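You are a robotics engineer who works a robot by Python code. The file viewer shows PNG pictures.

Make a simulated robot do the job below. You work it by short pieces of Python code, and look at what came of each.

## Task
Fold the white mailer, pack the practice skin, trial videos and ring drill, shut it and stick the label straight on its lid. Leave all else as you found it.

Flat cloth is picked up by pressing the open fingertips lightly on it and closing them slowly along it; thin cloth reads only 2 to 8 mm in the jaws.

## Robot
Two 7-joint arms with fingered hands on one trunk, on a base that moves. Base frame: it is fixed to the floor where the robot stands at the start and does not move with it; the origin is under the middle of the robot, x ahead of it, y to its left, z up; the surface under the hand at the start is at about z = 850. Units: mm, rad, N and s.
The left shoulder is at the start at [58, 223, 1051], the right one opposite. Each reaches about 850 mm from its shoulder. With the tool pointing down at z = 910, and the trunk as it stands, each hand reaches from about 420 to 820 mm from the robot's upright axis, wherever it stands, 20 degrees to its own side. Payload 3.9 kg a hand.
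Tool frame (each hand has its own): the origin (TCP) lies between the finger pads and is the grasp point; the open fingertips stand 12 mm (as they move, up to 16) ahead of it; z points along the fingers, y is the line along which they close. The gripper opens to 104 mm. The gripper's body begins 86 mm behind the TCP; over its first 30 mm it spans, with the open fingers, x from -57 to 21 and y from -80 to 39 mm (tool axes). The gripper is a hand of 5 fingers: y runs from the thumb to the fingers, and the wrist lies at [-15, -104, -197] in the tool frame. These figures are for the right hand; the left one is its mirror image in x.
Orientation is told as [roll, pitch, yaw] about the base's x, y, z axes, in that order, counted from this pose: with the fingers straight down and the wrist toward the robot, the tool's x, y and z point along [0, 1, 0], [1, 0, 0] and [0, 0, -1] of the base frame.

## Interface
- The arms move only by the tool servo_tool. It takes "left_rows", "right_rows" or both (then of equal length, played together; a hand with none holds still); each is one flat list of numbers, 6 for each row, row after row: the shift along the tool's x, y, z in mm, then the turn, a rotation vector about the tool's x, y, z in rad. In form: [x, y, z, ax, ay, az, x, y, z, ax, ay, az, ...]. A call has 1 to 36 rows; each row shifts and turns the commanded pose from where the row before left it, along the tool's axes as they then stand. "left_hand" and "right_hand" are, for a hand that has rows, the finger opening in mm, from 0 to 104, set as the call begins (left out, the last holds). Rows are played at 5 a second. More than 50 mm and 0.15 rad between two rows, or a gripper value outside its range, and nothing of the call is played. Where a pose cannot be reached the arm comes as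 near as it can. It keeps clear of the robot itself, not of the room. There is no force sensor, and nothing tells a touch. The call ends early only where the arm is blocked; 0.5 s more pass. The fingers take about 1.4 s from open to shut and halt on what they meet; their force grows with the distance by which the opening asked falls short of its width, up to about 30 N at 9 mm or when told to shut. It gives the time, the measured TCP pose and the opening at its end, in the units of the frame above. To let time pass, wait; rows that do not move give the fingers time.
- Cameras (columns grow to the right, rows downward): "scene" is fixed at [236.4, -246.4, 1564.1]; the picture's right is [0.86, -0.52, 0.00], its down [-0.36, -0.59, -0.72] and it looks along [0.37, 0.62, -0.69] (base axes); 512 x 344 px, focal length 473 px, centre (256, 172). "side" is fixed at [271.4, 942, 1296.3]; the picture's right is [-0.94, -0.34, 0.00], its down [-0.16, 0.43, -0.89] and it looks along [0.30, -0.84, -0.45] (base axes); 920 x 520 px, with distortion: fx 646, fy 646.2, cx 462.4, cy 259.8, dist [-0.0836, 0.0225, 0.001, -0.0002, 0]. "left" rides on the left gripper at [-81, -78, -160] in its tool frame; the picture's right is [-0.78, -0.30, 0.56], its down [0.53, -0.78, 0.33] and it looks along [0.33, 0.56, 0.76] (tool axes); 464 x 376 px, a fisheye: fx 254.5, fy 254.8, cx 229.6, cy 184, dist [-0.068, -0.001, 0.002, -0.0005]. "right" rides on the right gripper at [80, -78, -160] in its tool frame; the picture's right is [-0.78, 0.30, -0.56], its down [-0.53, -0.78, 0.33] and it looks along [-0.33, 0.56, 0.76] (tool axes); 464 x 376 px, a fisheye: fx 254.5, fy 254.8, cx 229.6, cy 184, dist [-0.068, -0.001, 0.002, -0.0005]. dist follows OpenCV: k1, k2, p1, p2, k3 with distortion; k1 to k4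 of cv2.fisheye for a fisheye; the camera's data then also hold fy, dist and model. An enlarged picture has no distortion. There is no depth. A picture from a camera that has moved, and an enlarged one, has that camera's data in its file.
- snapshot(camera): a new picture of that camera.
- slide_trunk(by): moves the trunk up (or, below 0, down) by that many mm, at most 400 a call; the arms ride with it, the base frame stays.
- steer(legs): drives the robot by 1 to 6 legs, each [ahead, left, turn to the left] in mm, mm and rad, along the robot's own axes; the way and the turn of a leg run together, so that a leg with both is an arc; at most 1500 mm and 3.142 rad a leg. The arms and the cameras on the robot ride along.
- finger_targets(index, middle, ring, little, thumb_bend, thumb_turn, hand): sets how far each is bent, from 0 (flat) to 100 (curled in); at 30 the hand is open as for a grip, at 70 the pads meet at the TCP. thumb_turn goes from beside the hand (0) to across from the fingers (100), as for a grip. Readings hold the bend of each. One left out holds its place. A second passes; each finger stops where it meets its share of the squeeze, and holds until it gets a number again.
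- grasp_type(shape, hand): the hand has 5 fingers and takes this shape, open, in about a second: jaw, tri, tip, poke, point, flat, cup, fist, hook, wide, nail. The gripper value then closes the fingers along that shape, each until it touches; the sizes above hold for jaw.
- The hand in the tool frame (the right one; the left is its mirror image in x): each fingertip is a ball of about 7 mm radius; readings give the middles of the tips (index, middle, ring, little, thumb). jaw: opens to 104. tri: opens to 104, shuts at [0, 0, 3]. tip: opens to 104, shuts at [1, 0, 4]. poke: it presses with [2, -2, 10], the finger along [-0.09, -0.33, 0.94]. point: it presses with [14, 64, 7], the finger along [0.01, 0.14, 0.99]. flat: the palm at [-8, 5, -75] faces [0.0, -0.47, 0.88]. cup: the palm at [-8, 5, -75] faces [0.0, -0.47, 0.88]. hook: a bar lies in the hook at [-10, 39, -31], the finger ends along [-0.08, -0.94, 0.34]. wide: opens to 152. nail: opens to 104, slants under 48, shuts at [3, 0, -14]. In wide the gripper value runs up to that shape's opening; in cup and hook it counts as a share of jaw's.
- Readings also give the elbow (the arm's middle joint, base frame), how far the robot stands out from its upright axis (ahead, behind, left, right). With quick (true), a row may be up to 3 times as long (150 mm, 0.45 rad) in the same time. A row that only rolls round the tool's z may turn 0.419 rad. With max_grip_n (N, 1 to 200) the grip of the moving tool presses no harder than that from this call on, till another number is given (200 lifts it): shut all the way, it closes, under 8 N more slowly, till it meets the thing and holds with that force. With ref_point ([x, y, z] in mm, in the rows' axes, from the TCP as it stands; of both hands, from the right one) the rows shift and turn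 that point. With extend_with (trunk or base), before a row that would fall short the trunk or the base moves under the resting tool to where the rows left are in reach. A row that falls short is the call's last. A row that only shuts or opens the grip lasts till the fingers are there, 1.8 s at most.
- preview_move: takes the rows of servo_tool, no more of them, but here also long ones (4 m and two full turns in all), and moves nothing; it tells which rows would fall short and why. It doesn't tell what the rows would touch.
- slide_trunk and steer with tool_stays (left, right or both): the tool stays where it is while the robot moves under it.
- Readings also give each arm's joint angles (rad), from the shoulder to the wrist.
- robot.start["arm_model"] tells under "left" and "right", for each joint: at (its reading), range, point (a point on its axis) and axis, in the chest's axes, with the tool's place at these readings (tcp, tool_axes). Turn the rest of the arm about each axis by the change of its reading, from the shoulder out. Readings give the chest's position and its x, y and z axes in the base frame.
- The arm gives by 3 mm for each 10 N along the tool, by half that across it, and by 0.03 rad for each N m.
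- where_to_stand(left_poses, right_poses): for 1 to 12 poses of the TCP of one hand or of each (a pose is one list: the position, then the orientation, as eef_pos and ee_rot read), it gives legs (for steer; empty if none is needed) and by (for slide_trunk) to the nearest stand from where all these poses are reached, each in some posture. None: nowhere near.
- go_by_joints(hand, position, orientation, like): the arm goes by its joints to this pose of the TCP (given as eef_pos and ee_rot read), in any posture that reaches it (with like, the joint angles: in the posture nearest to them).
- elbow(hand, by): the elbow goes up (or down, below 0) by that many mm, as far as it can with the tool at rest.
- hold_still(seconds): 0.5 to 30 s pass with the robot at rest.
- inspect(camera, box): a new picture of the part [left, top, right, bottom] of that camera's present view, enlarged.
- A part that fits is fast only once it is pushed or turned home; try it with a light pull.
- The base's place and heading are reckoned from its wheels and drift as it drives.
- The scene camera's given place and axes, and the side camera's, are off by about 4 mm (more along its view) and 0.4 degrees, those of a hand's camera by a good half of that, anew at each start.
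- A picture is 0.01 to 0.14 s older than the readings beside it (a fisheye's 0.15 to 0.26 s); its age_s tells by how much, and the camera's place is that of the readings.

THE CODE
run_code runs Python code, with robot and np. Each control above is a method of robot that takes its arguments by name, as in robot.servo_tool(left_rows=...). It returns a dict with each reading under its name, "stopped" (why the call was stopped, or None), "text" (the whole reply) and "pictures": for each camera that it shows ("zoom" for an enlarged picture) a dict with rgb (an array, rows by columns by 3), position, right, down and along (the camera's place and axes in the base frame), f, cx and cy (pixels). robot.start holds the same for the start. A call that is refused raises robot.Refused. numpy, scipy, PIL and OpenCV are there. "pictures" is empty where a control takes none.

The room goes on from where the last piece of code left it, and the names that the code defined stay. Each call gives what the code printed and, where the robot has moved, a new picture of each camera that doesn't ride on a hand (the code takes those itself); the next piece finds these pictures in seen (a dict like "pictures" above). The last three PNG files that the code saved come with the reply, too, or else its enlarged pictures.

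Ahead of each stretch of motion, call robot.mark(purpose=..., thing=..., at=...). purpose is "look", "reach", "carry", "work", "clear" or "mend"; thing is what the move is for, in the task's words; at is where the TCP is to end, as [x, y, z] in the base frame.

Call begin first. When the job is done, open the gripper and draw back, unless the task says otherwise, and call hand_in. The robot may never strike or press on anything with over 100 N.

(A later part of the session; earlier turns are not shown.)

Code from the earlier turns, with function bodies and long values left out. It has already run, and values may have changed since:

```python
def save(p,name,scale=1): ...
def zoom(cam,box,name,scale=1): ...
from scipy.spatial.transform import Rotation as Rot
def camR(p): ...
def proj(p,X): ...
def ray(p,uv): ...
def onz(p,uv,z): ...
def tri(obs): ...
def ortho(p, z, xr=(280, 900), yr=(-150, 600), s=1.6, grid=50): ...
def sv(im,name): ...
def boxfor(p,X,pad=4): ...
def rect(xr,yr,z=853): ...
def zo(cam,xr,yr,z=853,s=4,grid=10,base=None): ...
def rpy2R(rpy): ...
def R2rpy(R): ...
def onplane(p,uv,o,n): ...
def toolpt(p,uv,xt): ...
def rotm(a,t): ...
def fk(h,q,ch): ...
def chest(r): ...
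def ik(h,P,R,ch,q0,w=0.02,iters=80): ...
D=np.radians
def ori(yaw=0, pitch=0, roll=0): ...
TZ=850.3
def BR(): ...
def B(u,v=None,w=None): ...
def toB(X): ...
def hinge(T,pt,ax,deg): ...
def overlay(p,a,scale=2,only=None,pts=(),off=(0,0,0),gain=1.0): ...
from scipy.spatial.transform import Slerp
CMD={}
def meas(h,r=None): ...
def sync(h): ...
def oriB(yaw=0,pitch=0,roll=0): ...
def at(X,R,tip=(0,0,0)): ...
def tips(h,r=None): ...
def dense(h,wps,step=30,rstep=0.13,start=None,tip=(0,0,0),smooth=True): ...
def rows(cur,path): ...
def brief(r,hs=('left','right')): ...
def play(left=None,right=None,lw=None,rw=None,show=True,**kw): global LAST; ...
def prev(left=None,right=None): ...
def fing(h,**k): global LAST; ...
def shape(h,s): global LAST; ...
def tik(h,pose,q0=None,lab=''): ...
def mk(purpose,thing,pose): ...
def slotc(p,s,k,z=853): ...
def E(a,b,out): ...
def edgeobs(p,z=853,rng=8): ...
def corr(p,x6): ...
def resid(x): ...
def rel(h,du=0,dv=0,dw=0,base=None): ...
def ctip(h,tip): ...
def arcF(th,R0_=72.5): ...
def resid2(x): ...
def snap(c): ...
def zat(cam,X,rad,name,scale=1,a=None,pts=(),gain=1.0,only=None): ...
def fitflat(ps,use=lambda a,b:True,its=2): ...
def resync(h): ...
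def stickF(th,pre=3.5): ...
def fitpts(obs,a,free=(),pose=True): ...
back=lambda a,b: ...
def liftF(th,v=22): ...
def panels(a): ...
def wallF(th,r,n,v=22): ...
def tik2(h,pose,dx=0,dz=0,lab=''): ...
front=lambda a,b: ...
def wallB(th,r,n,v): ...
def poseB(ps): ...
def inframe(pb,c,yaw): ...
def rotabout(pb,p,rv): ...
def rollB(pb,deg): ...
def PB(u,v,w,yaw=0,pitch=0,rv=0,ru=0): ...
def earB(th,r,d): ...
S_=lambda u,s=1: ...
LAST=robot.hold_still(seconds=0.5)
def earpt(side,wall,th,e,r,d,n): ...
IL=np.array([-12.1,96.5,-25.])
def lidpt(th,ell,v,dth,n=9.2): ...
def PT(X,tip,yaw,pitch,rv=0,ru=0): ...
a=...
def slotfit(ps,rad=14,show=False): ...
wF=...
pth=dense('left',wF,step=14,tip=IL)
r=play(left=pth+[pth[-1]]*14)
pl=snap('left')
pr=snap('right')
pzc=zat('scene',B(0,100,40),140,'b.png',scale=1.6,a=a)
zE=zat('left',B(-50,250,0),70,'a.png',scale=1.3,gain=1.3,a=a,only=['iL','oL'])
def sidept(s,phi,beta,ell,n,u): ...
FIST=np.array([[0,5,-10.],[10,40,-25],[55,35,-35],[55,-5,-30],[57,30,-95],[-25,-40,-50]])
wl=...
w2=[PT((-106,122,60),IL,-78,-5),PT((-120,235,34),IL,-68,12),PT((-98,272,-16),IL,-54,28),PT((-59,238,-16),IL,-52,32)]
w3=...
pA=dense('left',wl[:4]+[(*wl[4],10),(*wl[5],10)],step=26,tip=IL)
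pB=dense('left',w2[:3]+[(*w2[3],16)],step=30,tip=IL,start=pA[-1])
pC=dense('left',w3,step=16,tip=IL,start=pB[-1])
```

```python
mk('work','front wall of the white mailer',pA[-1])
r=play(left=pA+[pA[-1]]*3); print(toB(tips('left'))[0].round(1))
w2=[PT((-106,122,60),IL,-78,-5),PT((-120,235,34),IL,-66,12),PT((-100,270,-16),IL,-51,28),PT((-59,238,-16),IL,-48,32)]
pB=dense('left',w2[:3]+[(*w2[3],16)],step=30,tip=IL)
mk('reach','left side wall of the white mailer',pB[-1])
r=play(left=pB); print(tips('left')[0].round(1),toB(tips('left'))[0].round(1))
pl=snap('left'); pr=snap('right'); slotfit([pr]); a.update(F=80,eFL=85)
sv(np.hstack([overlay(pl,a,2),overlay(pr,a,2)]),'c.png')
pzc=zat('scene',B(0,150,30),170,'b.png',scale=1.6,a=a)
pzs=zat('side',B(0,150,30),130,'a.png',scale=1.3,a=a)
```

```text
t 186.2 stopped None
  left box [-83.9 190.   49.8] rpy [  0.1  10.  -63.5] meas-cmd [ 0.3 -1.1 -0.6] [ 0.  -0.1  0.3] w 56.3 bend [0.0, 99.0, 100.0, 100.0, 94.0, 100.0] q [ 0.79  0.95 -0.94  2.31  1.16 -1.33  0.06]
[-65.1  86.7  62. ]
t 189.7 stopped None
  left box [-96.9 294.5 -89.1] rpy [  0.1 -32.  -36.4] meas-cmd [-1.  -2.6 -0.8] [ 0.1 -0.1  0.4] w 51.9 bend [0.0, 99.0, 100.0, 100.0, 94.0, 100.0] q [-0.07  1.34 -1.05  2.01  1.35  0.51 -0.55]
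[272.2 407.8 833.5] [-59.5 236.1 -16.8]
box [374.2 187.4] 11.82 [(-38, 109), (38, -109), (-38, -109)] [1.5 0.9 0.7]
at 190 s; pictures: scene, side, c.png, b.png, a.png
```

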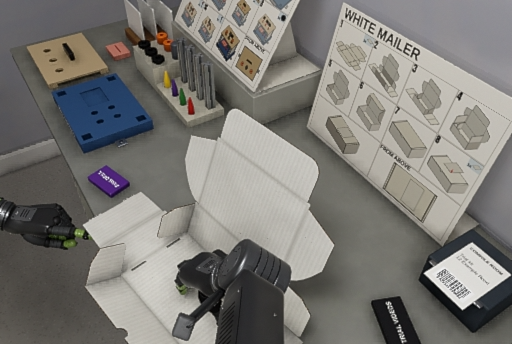

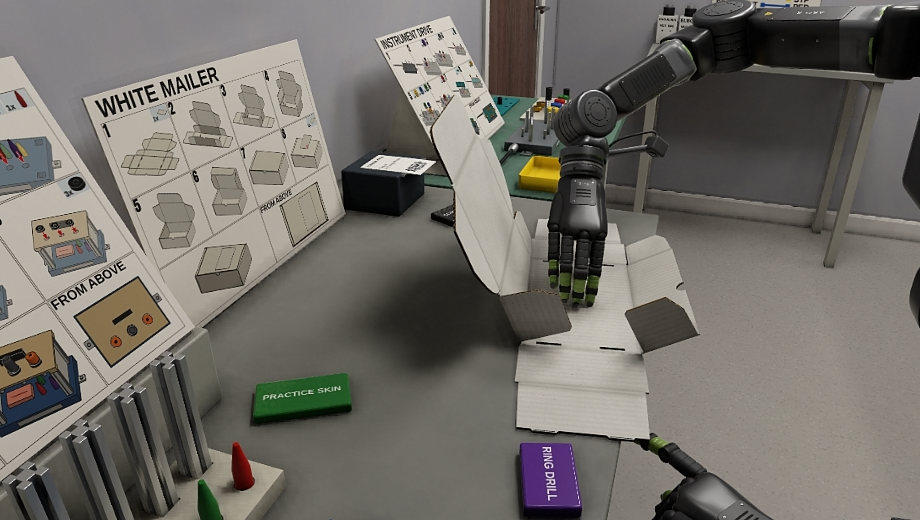

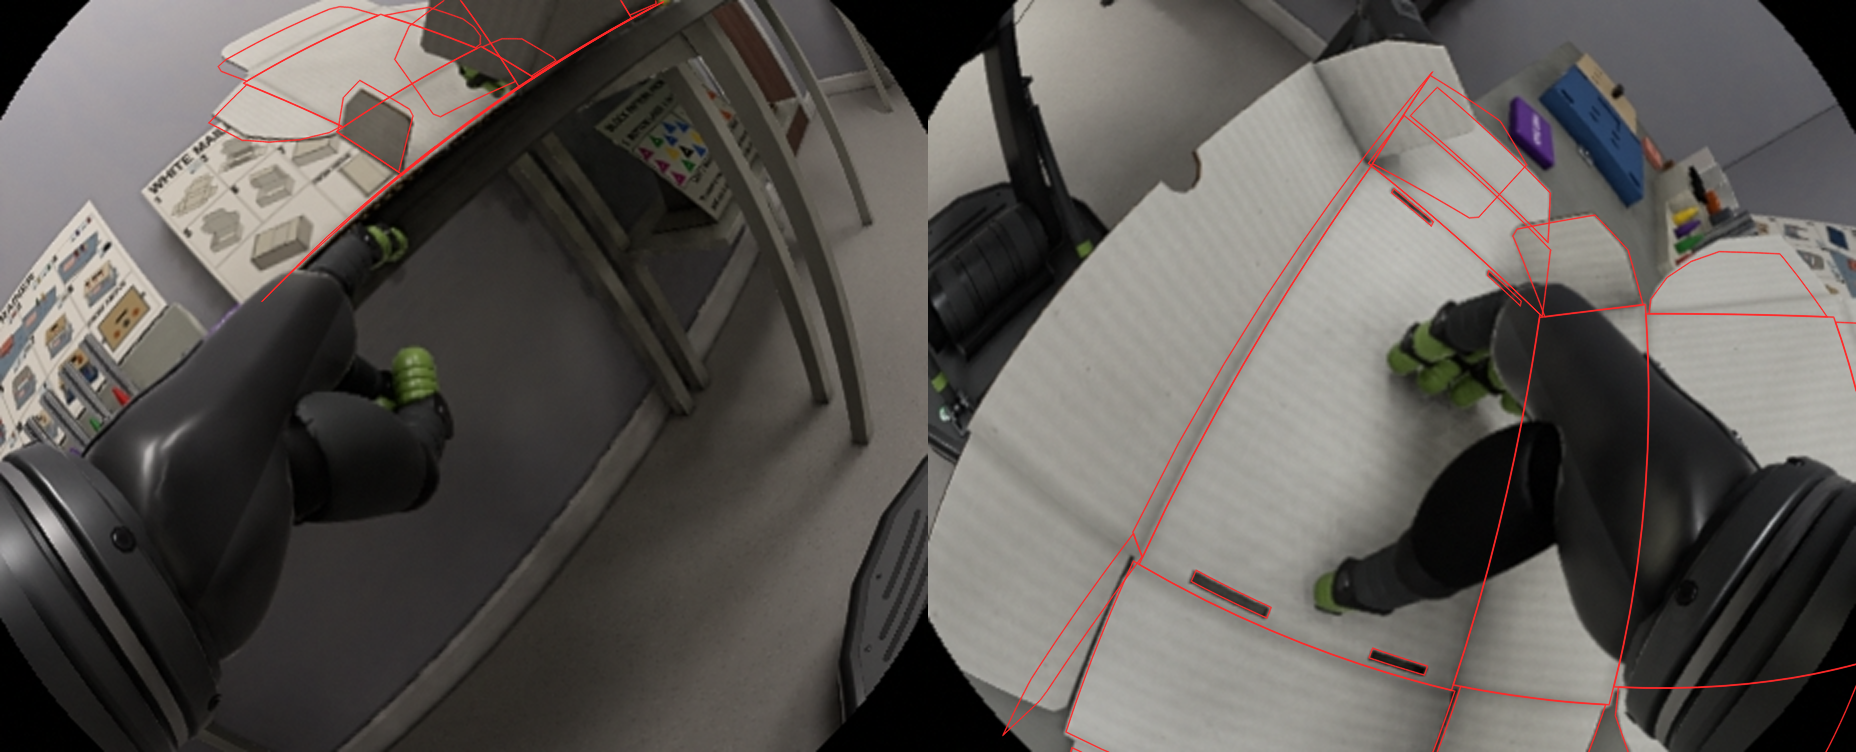

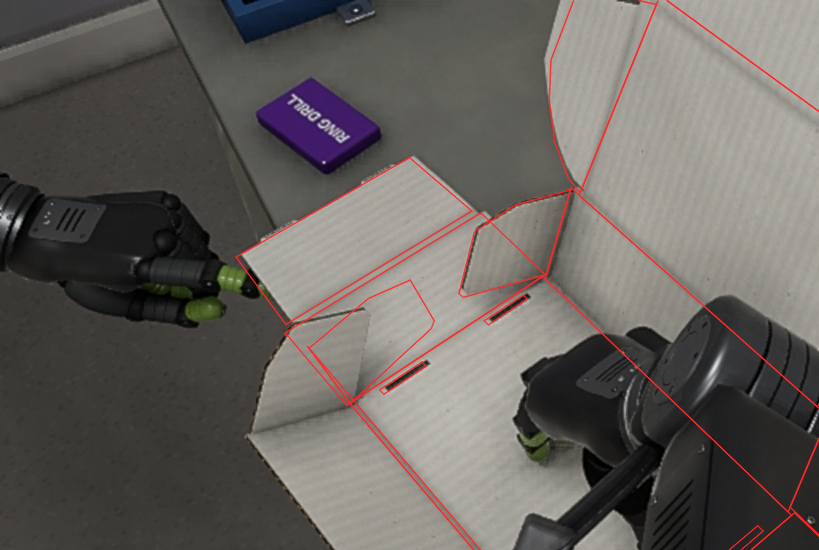

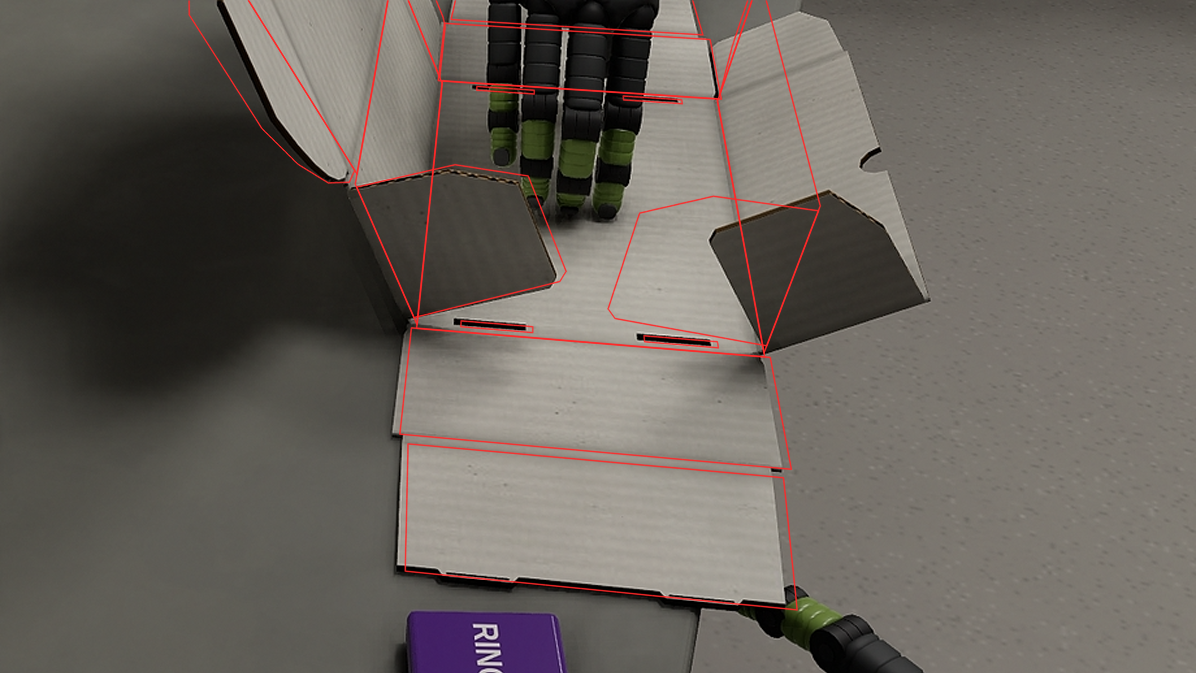

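```python
slotfit([pr,pzs,pzc])
w3=[PT(sidept(1,ph,be,el,9.2,u),IL,yw,pt) for ph,be,el,u,yw,pt in [(12,0,44,-57,-48,32),(35,8,40,-44,-52,28),(60,22,36,-32,-66,20),(88,42,35,-24,-84,8),(90,80,36,-22,-90,-4)]]
pC=dense('left',w3,step=15,tip=IL); print(len(pC))
mk('work','left side wall of the white mailer',pC[-1])
r=play(left=pC+[pC[-1]]*4); brief(r,['right'])
print(toB(tips('left'))[0].round(1),ctip('left',IL).round(1))
pl=snap('left'); pr=snap('right'); a.update(F=31,eFL=90,oL=89,iL=72)
sv(np.hstack([overlay(pl,a,2),overlay(pr,a,2)]),'c.png')
pzc=zat('scene',B(0,100,50),140,'b.png',scale=1.6,a=a)
```

```text
box [375.5 187.1] 11.22 [(-38, 109), (38, -109), (-38, -109), (38, 109), (-38, 109), (38, 109), (-38, 109)] [3.1 0.3 0.6 1.3 1.9 1.3 1. ]
19
t 195.8 stopped None
  left box [ -8.3 174.5  75.7] rpy [  0.1   3.5 -78.2] meas-cmd [ 1.6 -1.1 -0.1] [-0.5 -0.2  0.6] w 58.5 bend [0.0, 99.0, 100.0, 100.0, 94.0, 100.0] q [ 0.78  0.78 -0.71  1.99  1.39 -1.44 -0.45]
t 195.8 stopped None
  right box [ -5.6 -40.9  13.6] rpy [ -1.   -0.5 102.4] meas-cmd [ 0.8  1.8 10.1] [ 0.7 -0.8 -0.1] w 89.8 bend [35.0, 36.0, 35.0, 36.0, 35.0, 98.0] q [ 1.5   0.6  -1.83  1.55  2.1  -0.85 -1.13]
[-29.2  71.6 101.3] [-22.   77.6  94. ]
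at 196 s; pictures: scene, side, c.png, b.png
```

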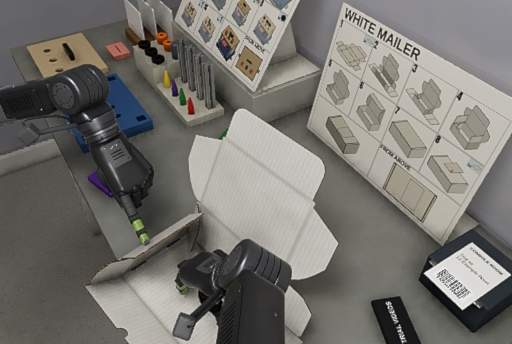

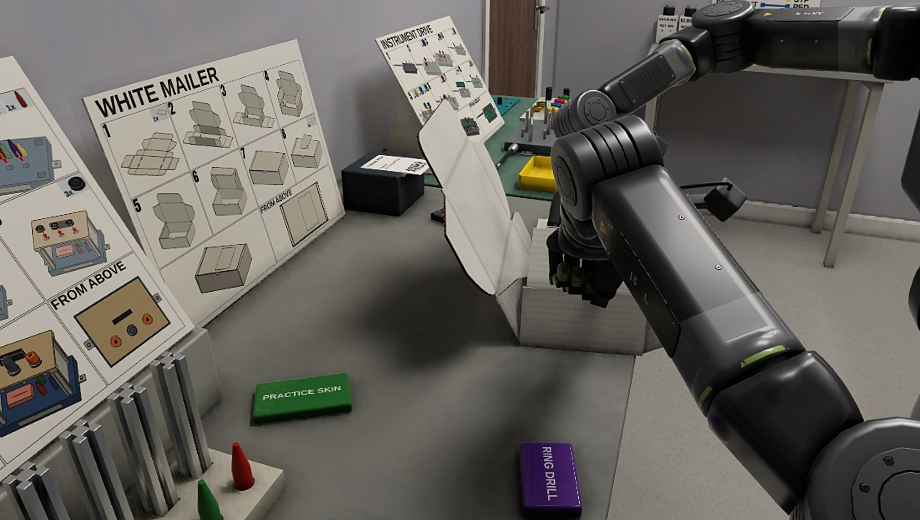

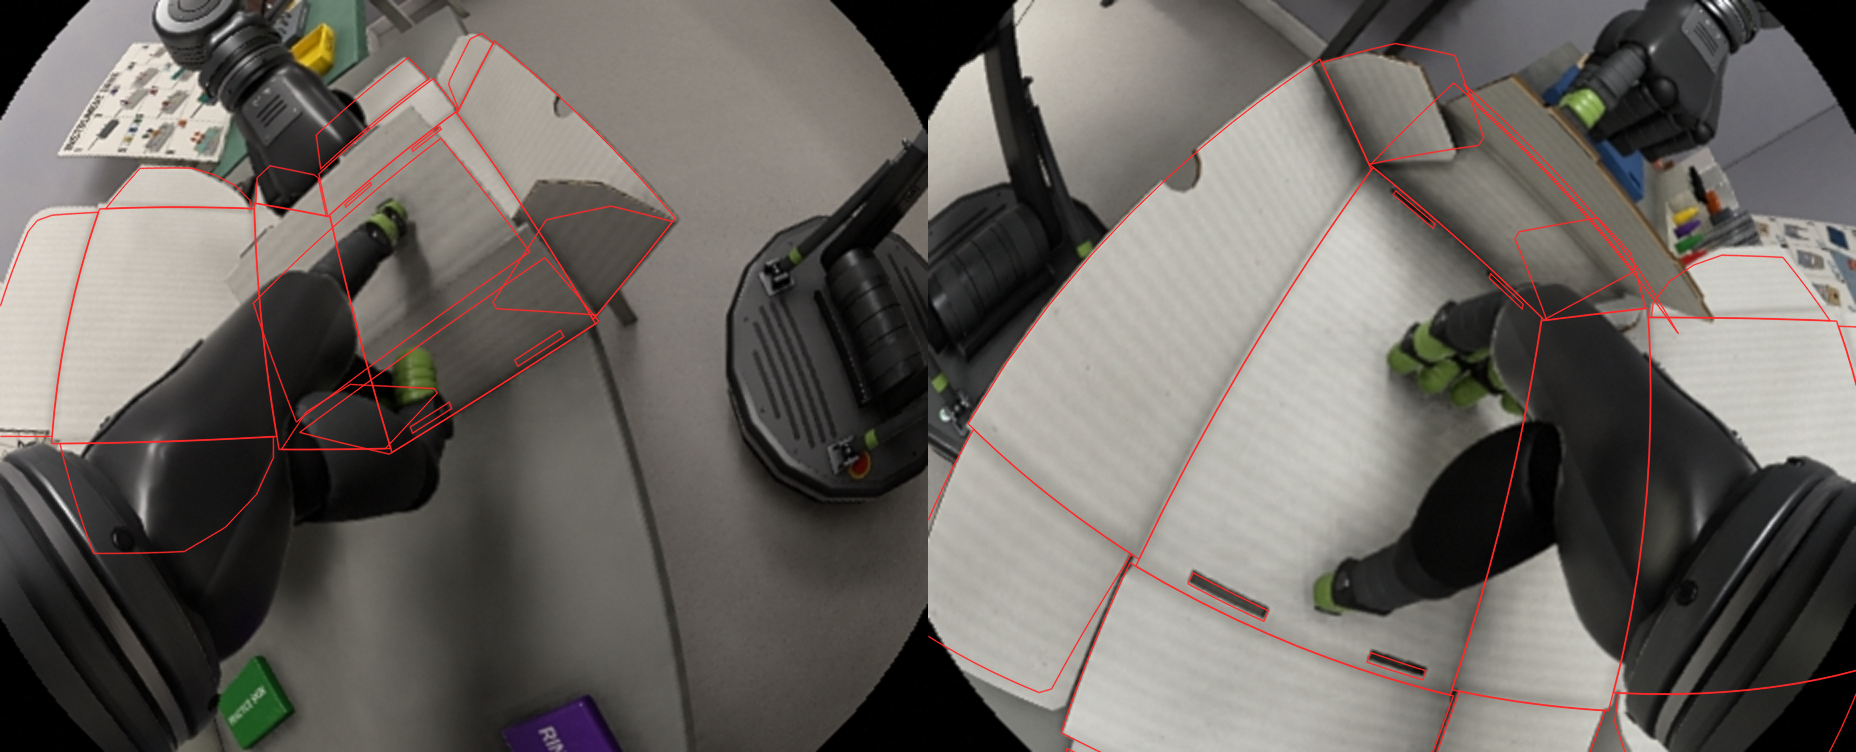

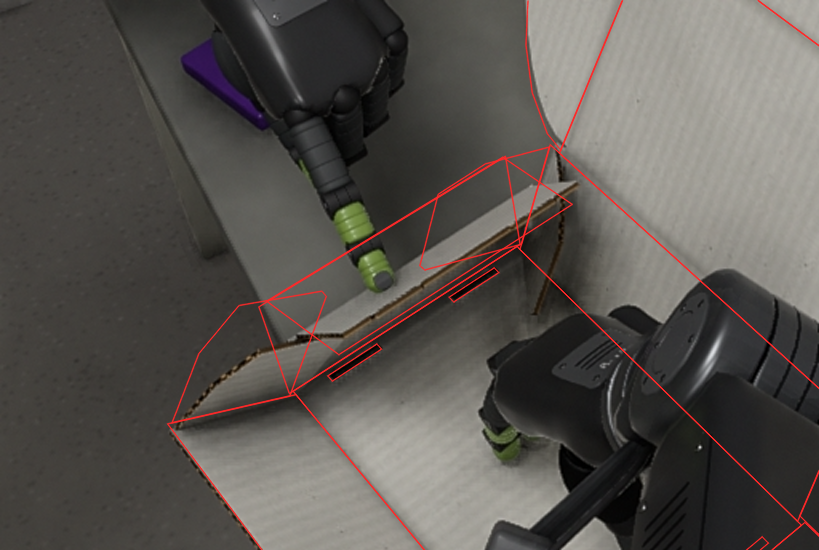

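```python
slotfit([pr,pzc])
obs=[(pl,np.array([418,104])/2,'iL',1),(pl,np.array([226,273])/2,'iL',2),(pl,np.array([531,225])/2,'oL',1),(pr,np.array([1513-928,76])/2,'iL',1),(pr,np.array([1714-928,320])/2,'iL',2),(pr,np.array([1446-928,103])/2,'oL',1),(pzc,np.array([343,336])/1.6,'iL',1),(pzc,np.array([579,184])/1.6,'iL',2),
(pl,np.array([540,180])/2,'eFL',3),(pl,np.array([603,183])/2,'eFL',4),(pl,np.array([678,218])/2,'eFL',5),(pr,np.array([1423-928,66])/2,'eFL',3),(pr,np.array([1458-928,152])/2,'eFL',2),
(pzc,np.array([535,316])/1.6,'eBL',2),(pzc,np.array([557,262])/1.6,'eBL',3),(pzc,np.array([566,152])/1.6,'lid',3)]
a.update(oL=110,iL=25,eFL=112,eBL=150,B=62)
a=fitpts(obs,a,free=('oL','iL','eFL','F','eBL','B'),pose=False)
sv(np.hstack([overlay(pl,a,2),overlay(pr,a,2)]),'c.png'); sv(overlay(pzc,a,1.6),'b.png')
```

```text
box [374.8 188.6] 11.49 [(-38, 109), (38, -109), (-38, -109), (38, 109)] [1.1 0.3 0.5 0.5]
box [374.8 188.6] 11.49 {'oL': np.float64(106.9), 'iL': np.float64(32.0), 'eFL': np.float64(113.0), 'F': np.float64(28.6), 'eBL': np.float64(150.0), 'B': np.float64(67.0)} [2.9 3.7 1.2 0.8 2.9 3.9 2.2 1.3 0.4 1.4 2.4 0.3 1.7 0.9 7.8 5.5]
at 196 s; pictures: c.png, b.png
```

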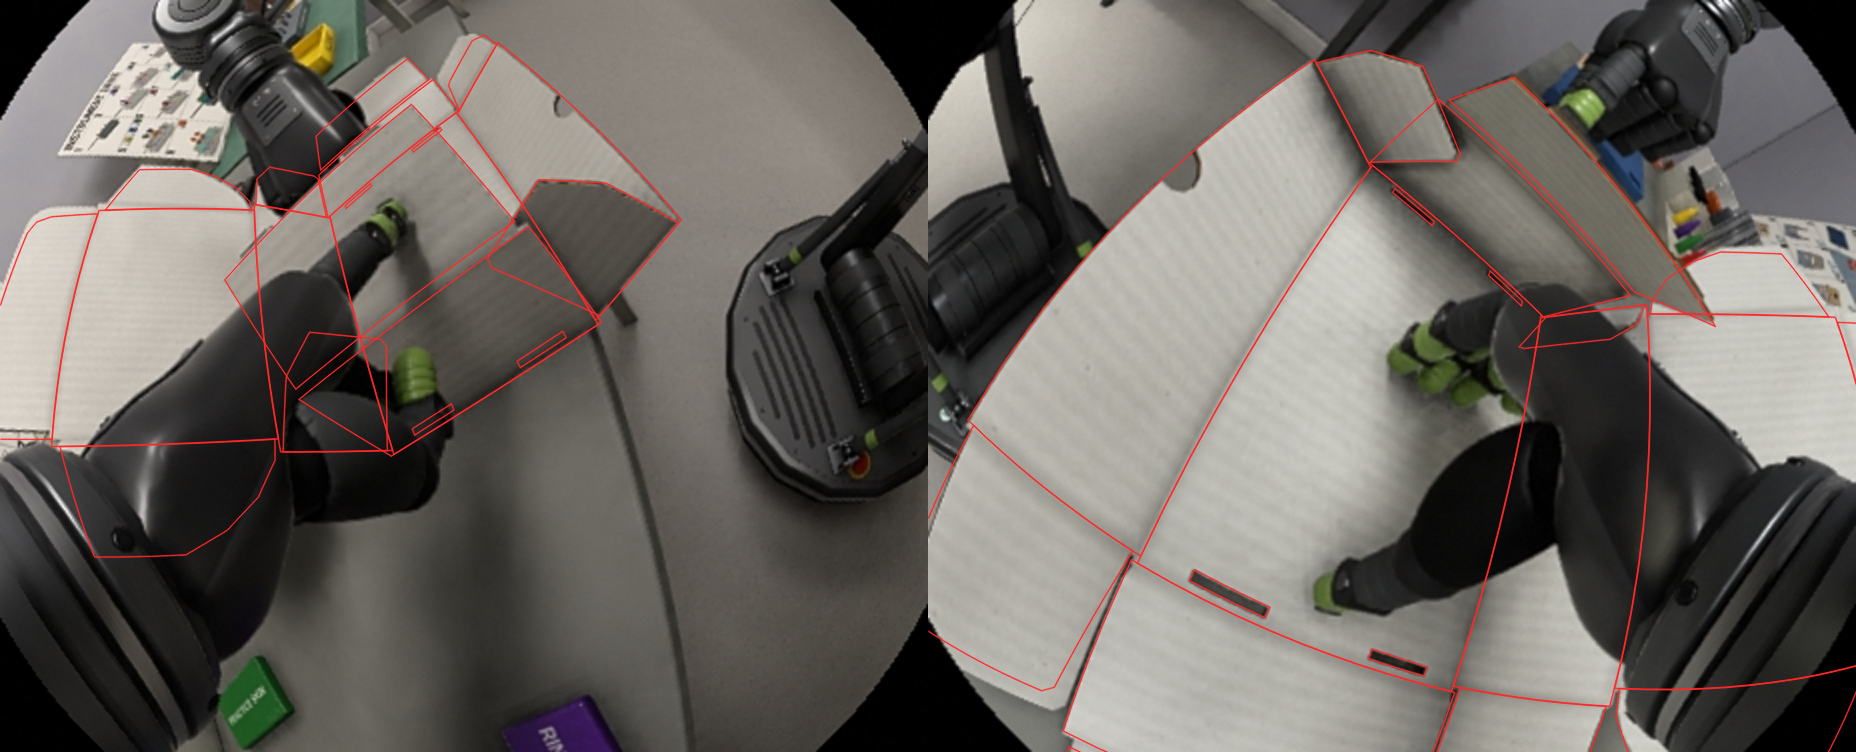

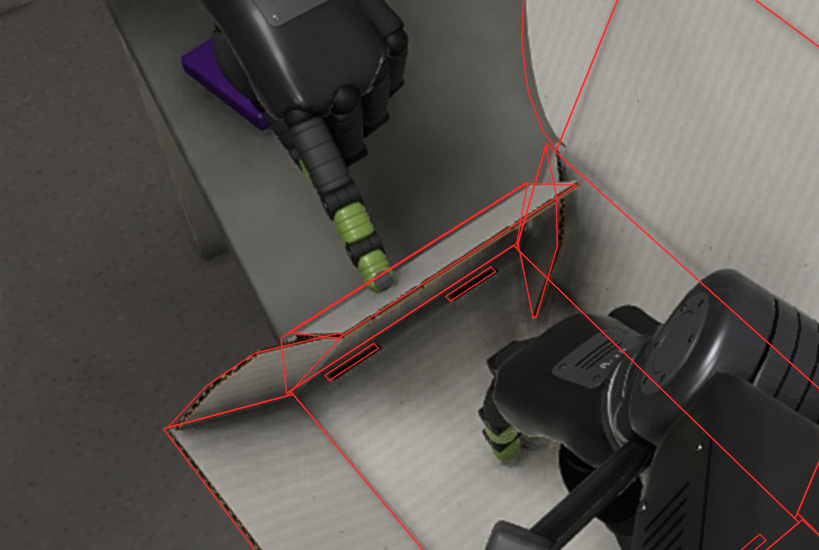

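```python
w1=[PT((-24,118,114),IL,-88,-2),PT((-38,180,106),IL,-80,4),PT((-112,200,60),IL,-68,16),PT((-152,150,8),IL,-54,32),PT((-135,90,7),IL,-50,35)]
w2=[PT(wallF(th,55,9.2,88),IL,-50,35) for th in (35,55,78,100)]
w3=[PT((-100,100,62),IL,-52,33),PT((-104,170,68),IL,-60,26)]
p1=dense('left',w1,step=30,tip=IL); p2=dense('left',w2,step=13,tip=IL,start=p1[-1]); p3=dense('left',w3,step=24,tip=IL,start=p2[-1])
print(len(p1),len(p2),len(p3)); rr=prev(left=p1+p2+p3)
if 'every row is in reach' in rr['text']:
    mk('mend','front wall of the white mailer',p2[-1])
    r=play(left=p1+p2+[p2[-1]]*3+p3)
    print(toB(tips('left'))[0].round(1),ctip('left',IL).round(1))
    pl=snap('left'); pr=snap('right'); a.update(F=80,eFL=85,oL=62,iL=25,eBL=88,B=64)
    sv(np.hstack([overlay(pl,a,2),overlay(pr,a,2)]),'c.png')
    pzc=zat('scene',B(0,100,50),140,'b.png',scale=1.6,a=a)
```

```text
16 8 6
every row is in reach
left fingertips at the last pose, as now bent (base frame): [[235.0, 325.0, 925.0], [185.0, 426.0, 899.0], [193.0, 440.0, 905.0], [202.0, 451.0, 908.0], [205.0, 381.0, 889.0]]
t 203.6 stopped None
  left box [-131.5  239.8    1.6] rpy [  0.  -26.1 -48.2] meas-cmd [-0.  -1.9 -1.6] [-0.1 -0.1  0.3] w 51.7 bend [0.0, 99.0, 100.0, 100.0, 94.0, 100.0] q [-0.06  1.51 -0.9   2.4   2.02  0.25 -1.18]
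[-103.8  168.9   65.9] [-104.  170.   68.]
at 204 s; pictures: scene, side, c.png, b.png
```

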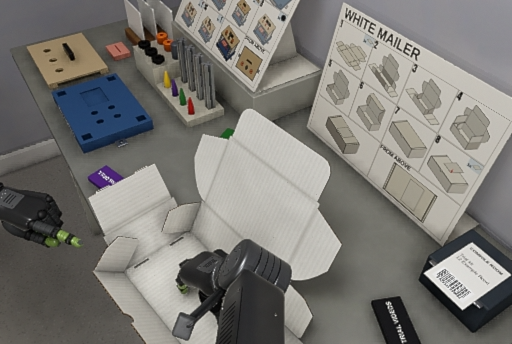

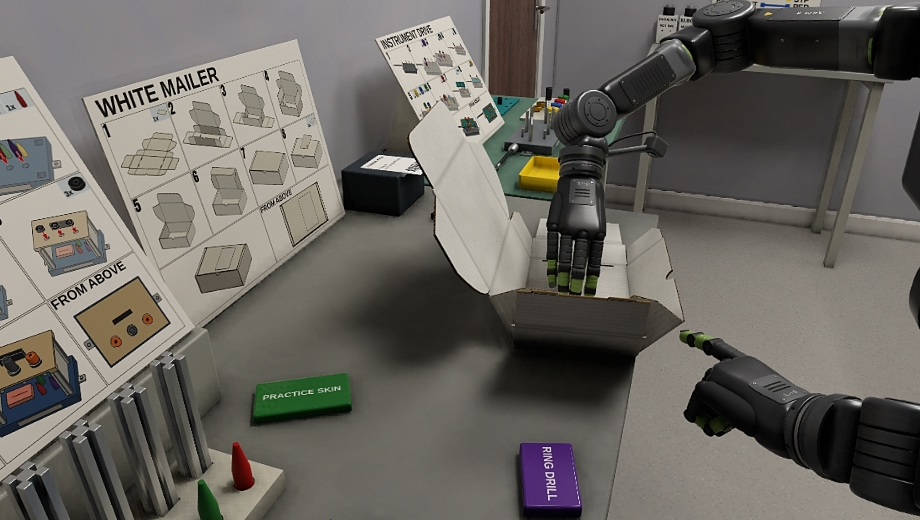

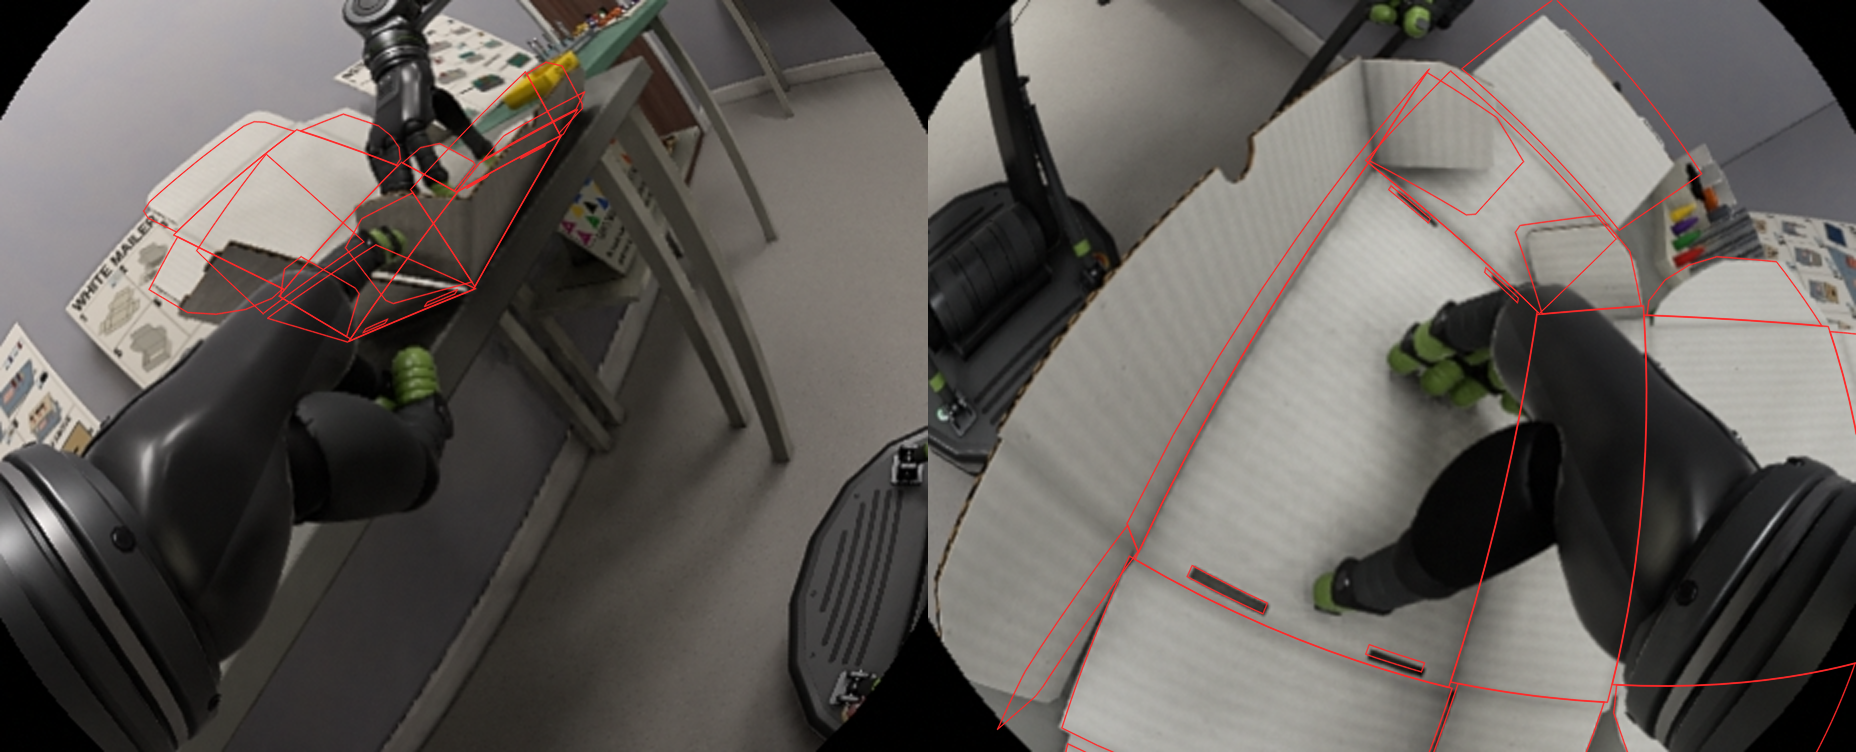

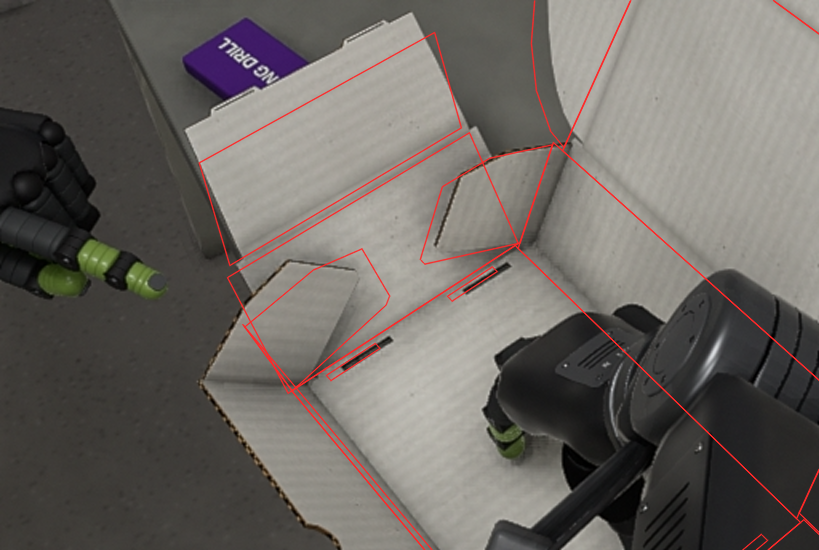

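```python
slotfit([pr,pzc]); slotfit([pr,pzc])
obs=[(pr,np.array([1543-928,15])/2,'iL',1),(pr,np.array([1473-928,76])/2,'oL',1),(pzc,np.array([185,128])/1.6,'iL',1),(pzc,np.array([412,13])/1.6,'iL',2),(pzc,np.array([477,128])/1.6,'oL',2),
(pzc,np.array([201,382])/1.6,'eFL',5),(pzc,np.array([289,261])/1.6,'eFL',3),(pzc,np.array([356,270])/1.6,'eFL',2),(pr,np.array([1360-928,59])/2,'eFL',5),(pr,np.array([1493-928,166])/2,'eFL',2),
(pzc,np.array([436,246])/1.6,'eBL',2),(pzc,np.array([462,174])/1.6,'eBL',3),(pzc,np.array([570,144])/1.6,'eBL',5),(pr,np.array([1530-928,235])/2,'eBL',2),(pr,np.array([1605-928,223])/2,'eBL',3)]
a.update(oL=52,iL=20,eFL=85,eBL=88,B=58,F=52)
a=fitpts(obs,a,free=('oL','iL','eFL','F','eBL','B'),pose=False)
pzc2=zat('scene',B(60,30,90),230,None); ps_=snap('side')
sv(overlay(pzc2,a,1.6),'b.png'); sv(overlay(ps_,a,1.5),'a.png')
RM=np.array([-11,61,4.]); LT=np.array([0,-33,2.])
for p in [PT((-22,-30,70),RM,0,-10),PT((-9,-30,9),RM,0,-10),PT((-9,-30,9),RM,0,-24)]: tik2('right',p)
for P in [(95,200,105),(95,128,105),(50,118,105),(50,80,84)]: tik2('left',PB(*P,0,0,0,-78),lab=str(P))
```

```text
box [379.3 189.1] 9.8 [(-38, 109), (38, -109), (-38, -109), (38, 109), (-38, 109)] [2.2 0.7 1.  0.4 0.7]
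box [379.4 189.1] 9.81 [(-38, 109), (38, -109), (-38, -109), (38, 109), (-38, 109)] [2.3 0.6 1.1 0.5 0.8]
box [379.4 189.1] 9.81 {'oL': np.float64(62.4), 'iL': np.float64(-15.2), 'eFL': np.float64(85.3), 'F': np.float64(45.7), 'eBL': np.float64(86.5), 'B': np.float64(63.1)} [2.9 6.2 2.1 2.6 5.  2.3 1.6 0.5 1.4 3.2 2.  2.8 1.8 1.  3.3]
 right ok 0.31 [ 1.61  0.55 -1.74  2.21  1.01 -1.41  1.56] el [ 244. -170. 1190.] wr [ 237.  130. 1147.]
 right ok 0.40 [ 1.37  0.54 -1.69  2.11  0.81 -1.41  1.48] el [ 237. -168. 1123.] wr [ 250.  132. 1086.]
 right ok 0.60 [ 1.5   0.49 -1.72  1.92  1.2  -1.36  1.31] el [ 251. -151. 1158.] wr [ 308.  142. 1110.]
(95, 200, 105) left ok 0.75 [ 0.97  1.18 -1.46  1.77  0.83  0.26  1.81] el [  71.  727. 1109.] wr [303. 578. 982.]
(95, 128, 105) left ok 0.71 [ 0.61  0.96 -0.96  1.8   1.61 -0.06  0.84] el [  77.  689. 1028.] wr [315. 507. 982.]
(50, 118, 105) left ok 0.55 [ 0.93  1.08 -1.47  1.96  2.03  0.25  0.55] el [  92.  710. 1085.] wr [272. 489. 982.]
(50, 80, 84) left ok 0.60 [ 0.96  0.96 -1.55  1.91  2.13  0.33  0.43] el [ 121.  687. 1069.] wr [279. 452. 961.]
at 204 s; pictures: b.png, a.png
```

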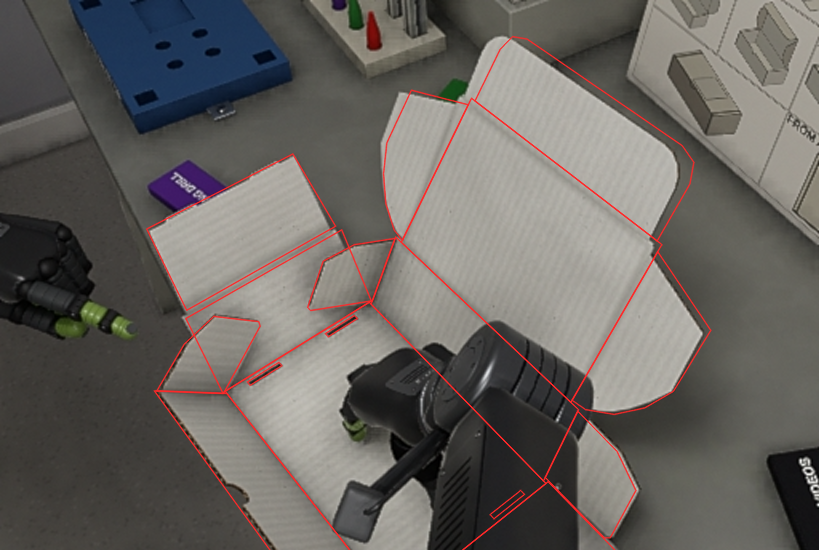

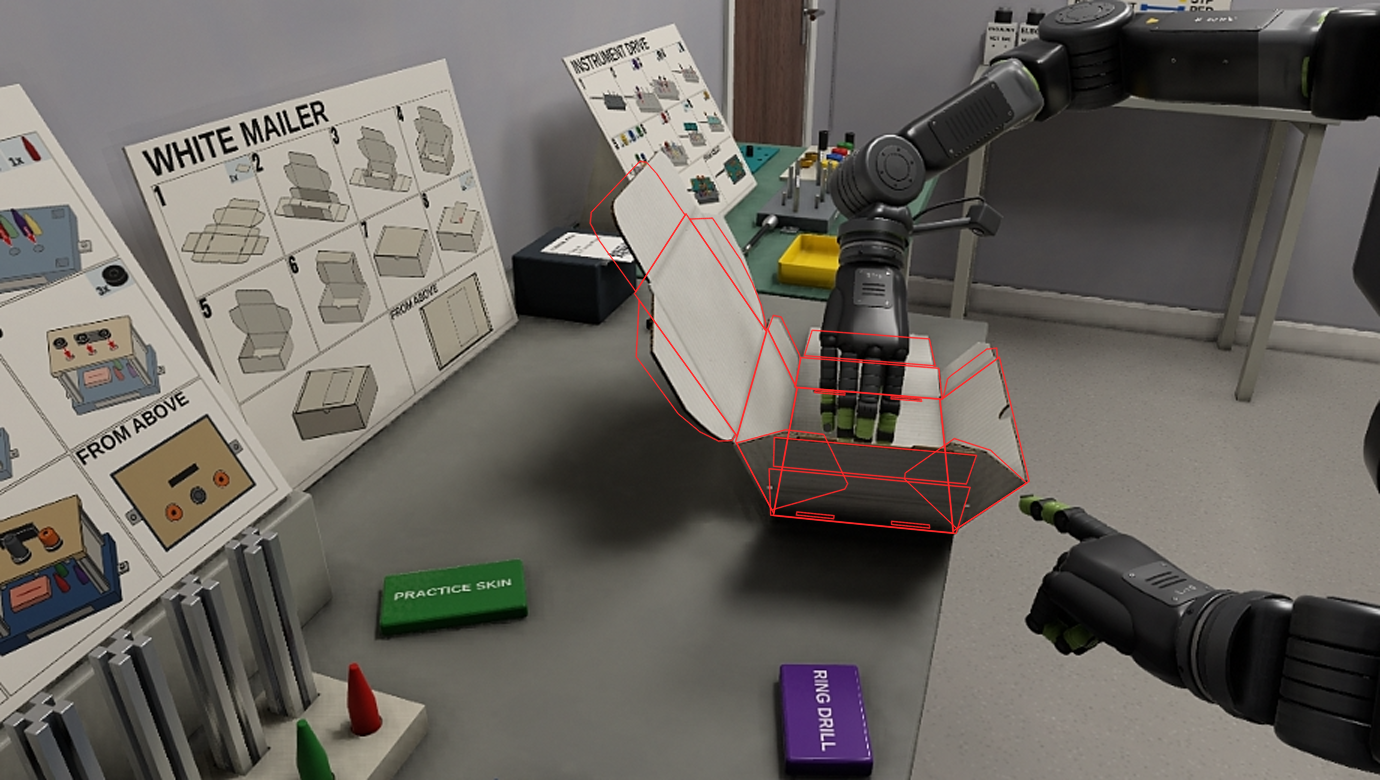

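```python
a.update(oL=53,iL=3,lid=-3)
wr=[PB(-7,-42,66,90,0),PB(-22,-38,104,58,0),PT((-25,-30,110),RM,8,-8),PT((-22,-30,62),RM,0,-10),(*PT((-10,-30,20),RM,0,-10),22),(*PT((-10,-30,0.5),RM,0,-11),10)]
pR=dense('right',wr,step=28,rstep=0.14)
R_a=CMD['left'][1]; R_b=PB(0,0,0,0,0,0,-78)[1]; sl=Slerp([0,1],Rot.from_matrix([R_a,R_b]))
wl=[(B(-120,275,75),sl(.35).as_matrix()),(B(-10,285,112),sl(.8).as_matrix()),PB(92,232,106,0,0,0,-78)]
pL=dense('left',wl,step=24); print(len(pL),len(pR))
rr=prev(pL,pR)
if 'every row is in reach' in rr['text']:
    mk('reach','front wall of the white mailer',pR[-1])
    r=play(pL,pR,lw=104,rw=104)
    for h in ('left','right'): print(h, toB(tips(h)).round(1))
    pl=snap('left'); pr=snap('right'); pzc=zat('scene',B(0,60,50),170,None); slotfit([pr,pzc])
    sv(np.hstack([overlay(pl,a,2),overlay(pr,a,2)]),'c.png'); sv(overlay(pzc,a,1.6),'b.png')
```

```text
16 20
every row is in reach
left fingertips at the last pose, as now bent (base frame): [[521.0, 470.0, 972.0], [414.0, 486.0, 957.0], [410.0, 496.0, 944.0], [408.0, 503.0, 931.0], [456.0, 462.0, 966.0]]
right fingertips at the last pose, as now bent (base frame): [[364.0, 173.0, 853.0], [367.0, 155.0, 854.0], [371.0, 141.0, 856.0], [376.0, 125.0, 872.0], [264.0, 150.0, 873.0]]
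t 208.2 stopped None
  left box [ 92.7 230.5 105.6] rpy [-77.9  -0.1  10.1] meas-cmd [ 0.7 -1.5 -0.4] [ 0.1 -0.1  0.3] w 97.1 bend [32.0, 30.0, 30.0, 33.0, 34.0, 97.0] q [ 0.5   1.18 -0.88  1.77 -0.01  0.24  2.55]
  right box [-69.1 -18.2  22.2] rpy [-0.3  9.1  9.7] meas-cmd [0.  0.8 6.1] [-0.  -1.9 -0. ] w 101.3 bend [31.0, 31.0, 30.0, 34.0, 33.0, 97.0] q [ 1.77  0.42 -2.13  2.13  0.9  -1.12  1.77]
left [[147.3 225.7 110. ]
 [151.2 229.8  94.2]
 [153.4 236.9  78.4]
 [147.7 257.4  67.7]
 [ 32.3 229.4 105.6]]
right [[ -13.7  -12.2   10.7]
 [ -12.6  -30.9   10. ]
 [ -10.2  -45.4   12.3]
 [ -13.4  -60.2   30.3]
 [-130.4  -17.8   32.1]]
box [392.6 191.7] 10.06 [(38, 109), (-38, 109), (38, 109), (38, -109)] [0.3 0.3 0.5 0.5]
at 209 s; pictures: scene, side, c.png, b.png
```

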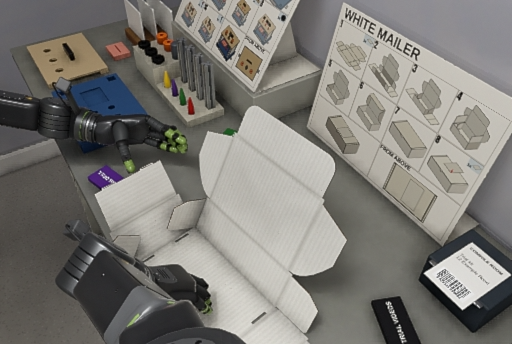

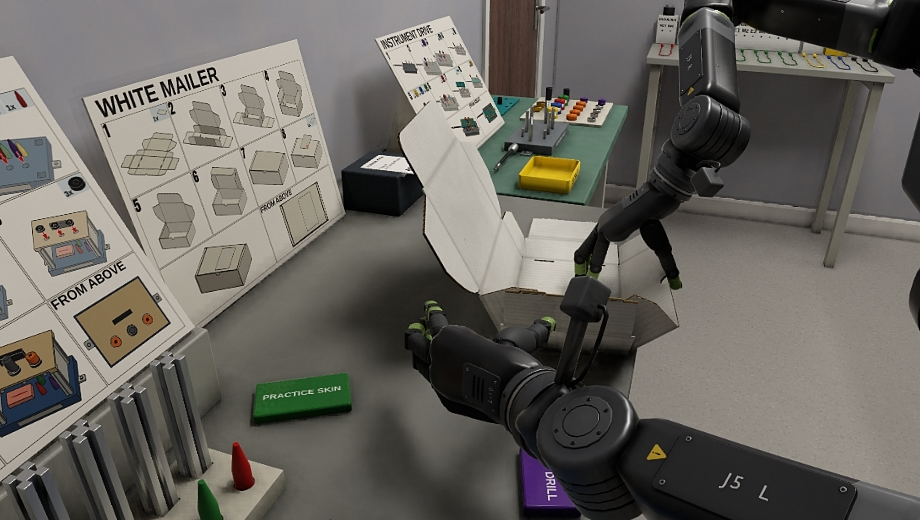

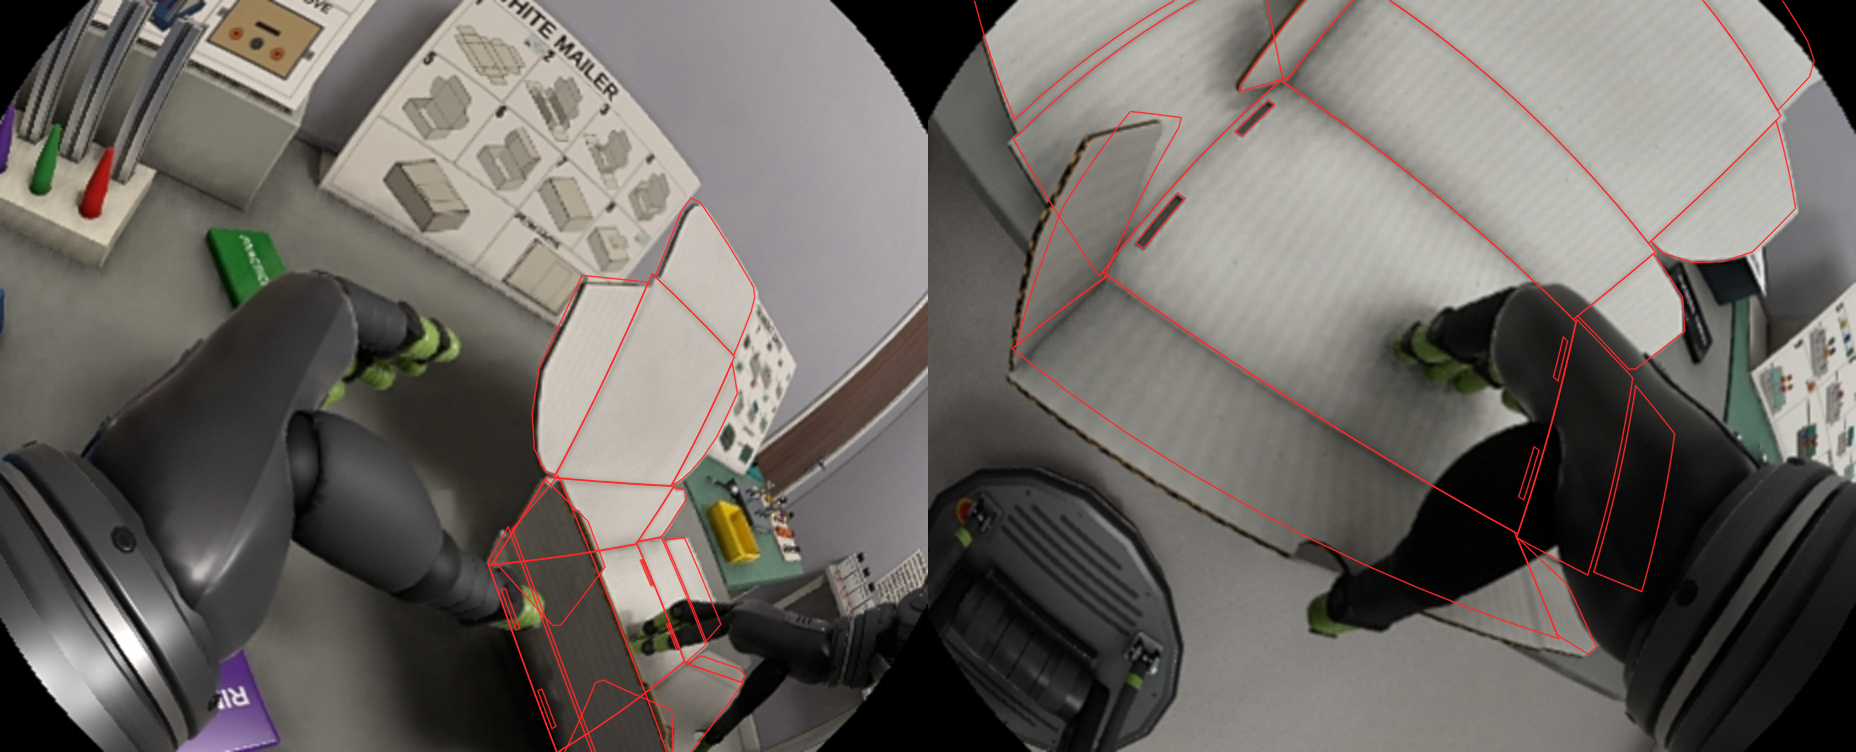

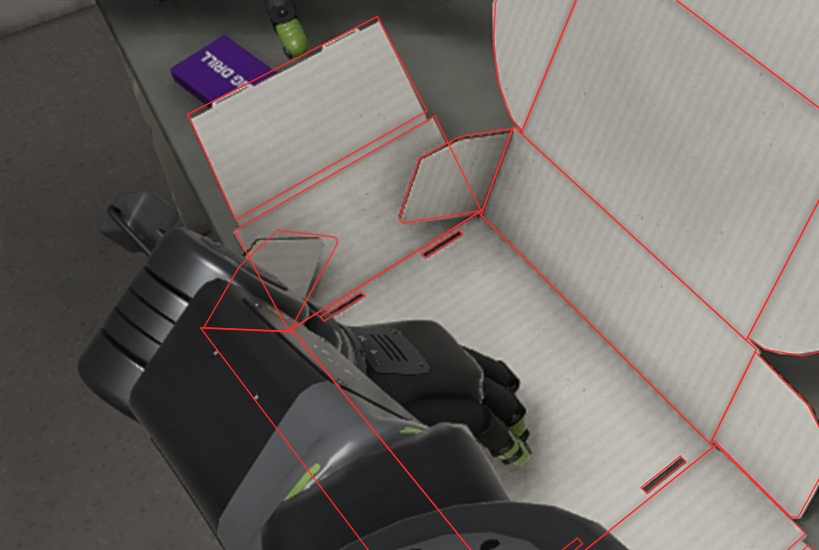

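```python
mk('work','front wall of the white mailer',CMD['right'])
fing('right',thumb_bend=70)
Xm=ctip('right',RM); print(Xm.round(1))
pR=dense('right',[PT(Xm+[0,0,-1],RM,0,-34)],step=20,rstep=0.07,tip=RM); print(len(pR))
r=play(right=pR)
print(toB(tips('right')).round(1), LAST['right_fingertips'])
pl=snap('left'); pr=snap('right'); pzc=zat('scene',B(0,60,50),170,None); slotfit([pr,pzc]); a.update(F=86)
sv(np.hstack([overlay(pl,a,2),overlay(pr,a,2)]),'c.png'); pzs=zat('side',B(-20,30,50),130,'a.png',scale=1.3,a=a)
```

```text
right [31.0, 26.0, 30.0, 33.0, 51.0, 96.0] [[6.1, 56.5, 2.6], [-11.3, 64.4, 4.0], [-27.1, 59.8, 0.6], [-42.2, 53.6, -18.1], [3.9, -45.1, 2.9]] None
[-23.6 -30.2   0.5]
6
t 212.5 stopped None
  right box [-64.4 -18.4  43.9] rpy [-0.7 30.5  9.5] meas-cmd [7.5 0.9 7. ] [ 0.  -3.6 -0.2] w 66.0 bend [31.0, 30.0, 30.0, 33.0, 50.0, 98.0] q [ 1.8   0.36 -2.06  1.78  1.56 -1.09  1.23]
[[-17.  -12.8  12.9]
 [-14.2 -28.6  10.4]
 [-13.2 -46.   13.3]
 [ -8.2 -61.2  32.5]
 [-83.8 -14.4  57.3]] [[6.1, 56.5, 2.6], [-9.7, 60.3, 3.5], [-27.1, 59.8, 0.6], [-42.5, 54.5, -18.4], [3.8, -23.6, -1.7]]
box [401.6 192.3] 7.18 [(38, 109), (-38, 109), (38, -109)] [0.1 0.4 0.4]
at 215 s; pictures: scene, side, c.png, a.png
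```

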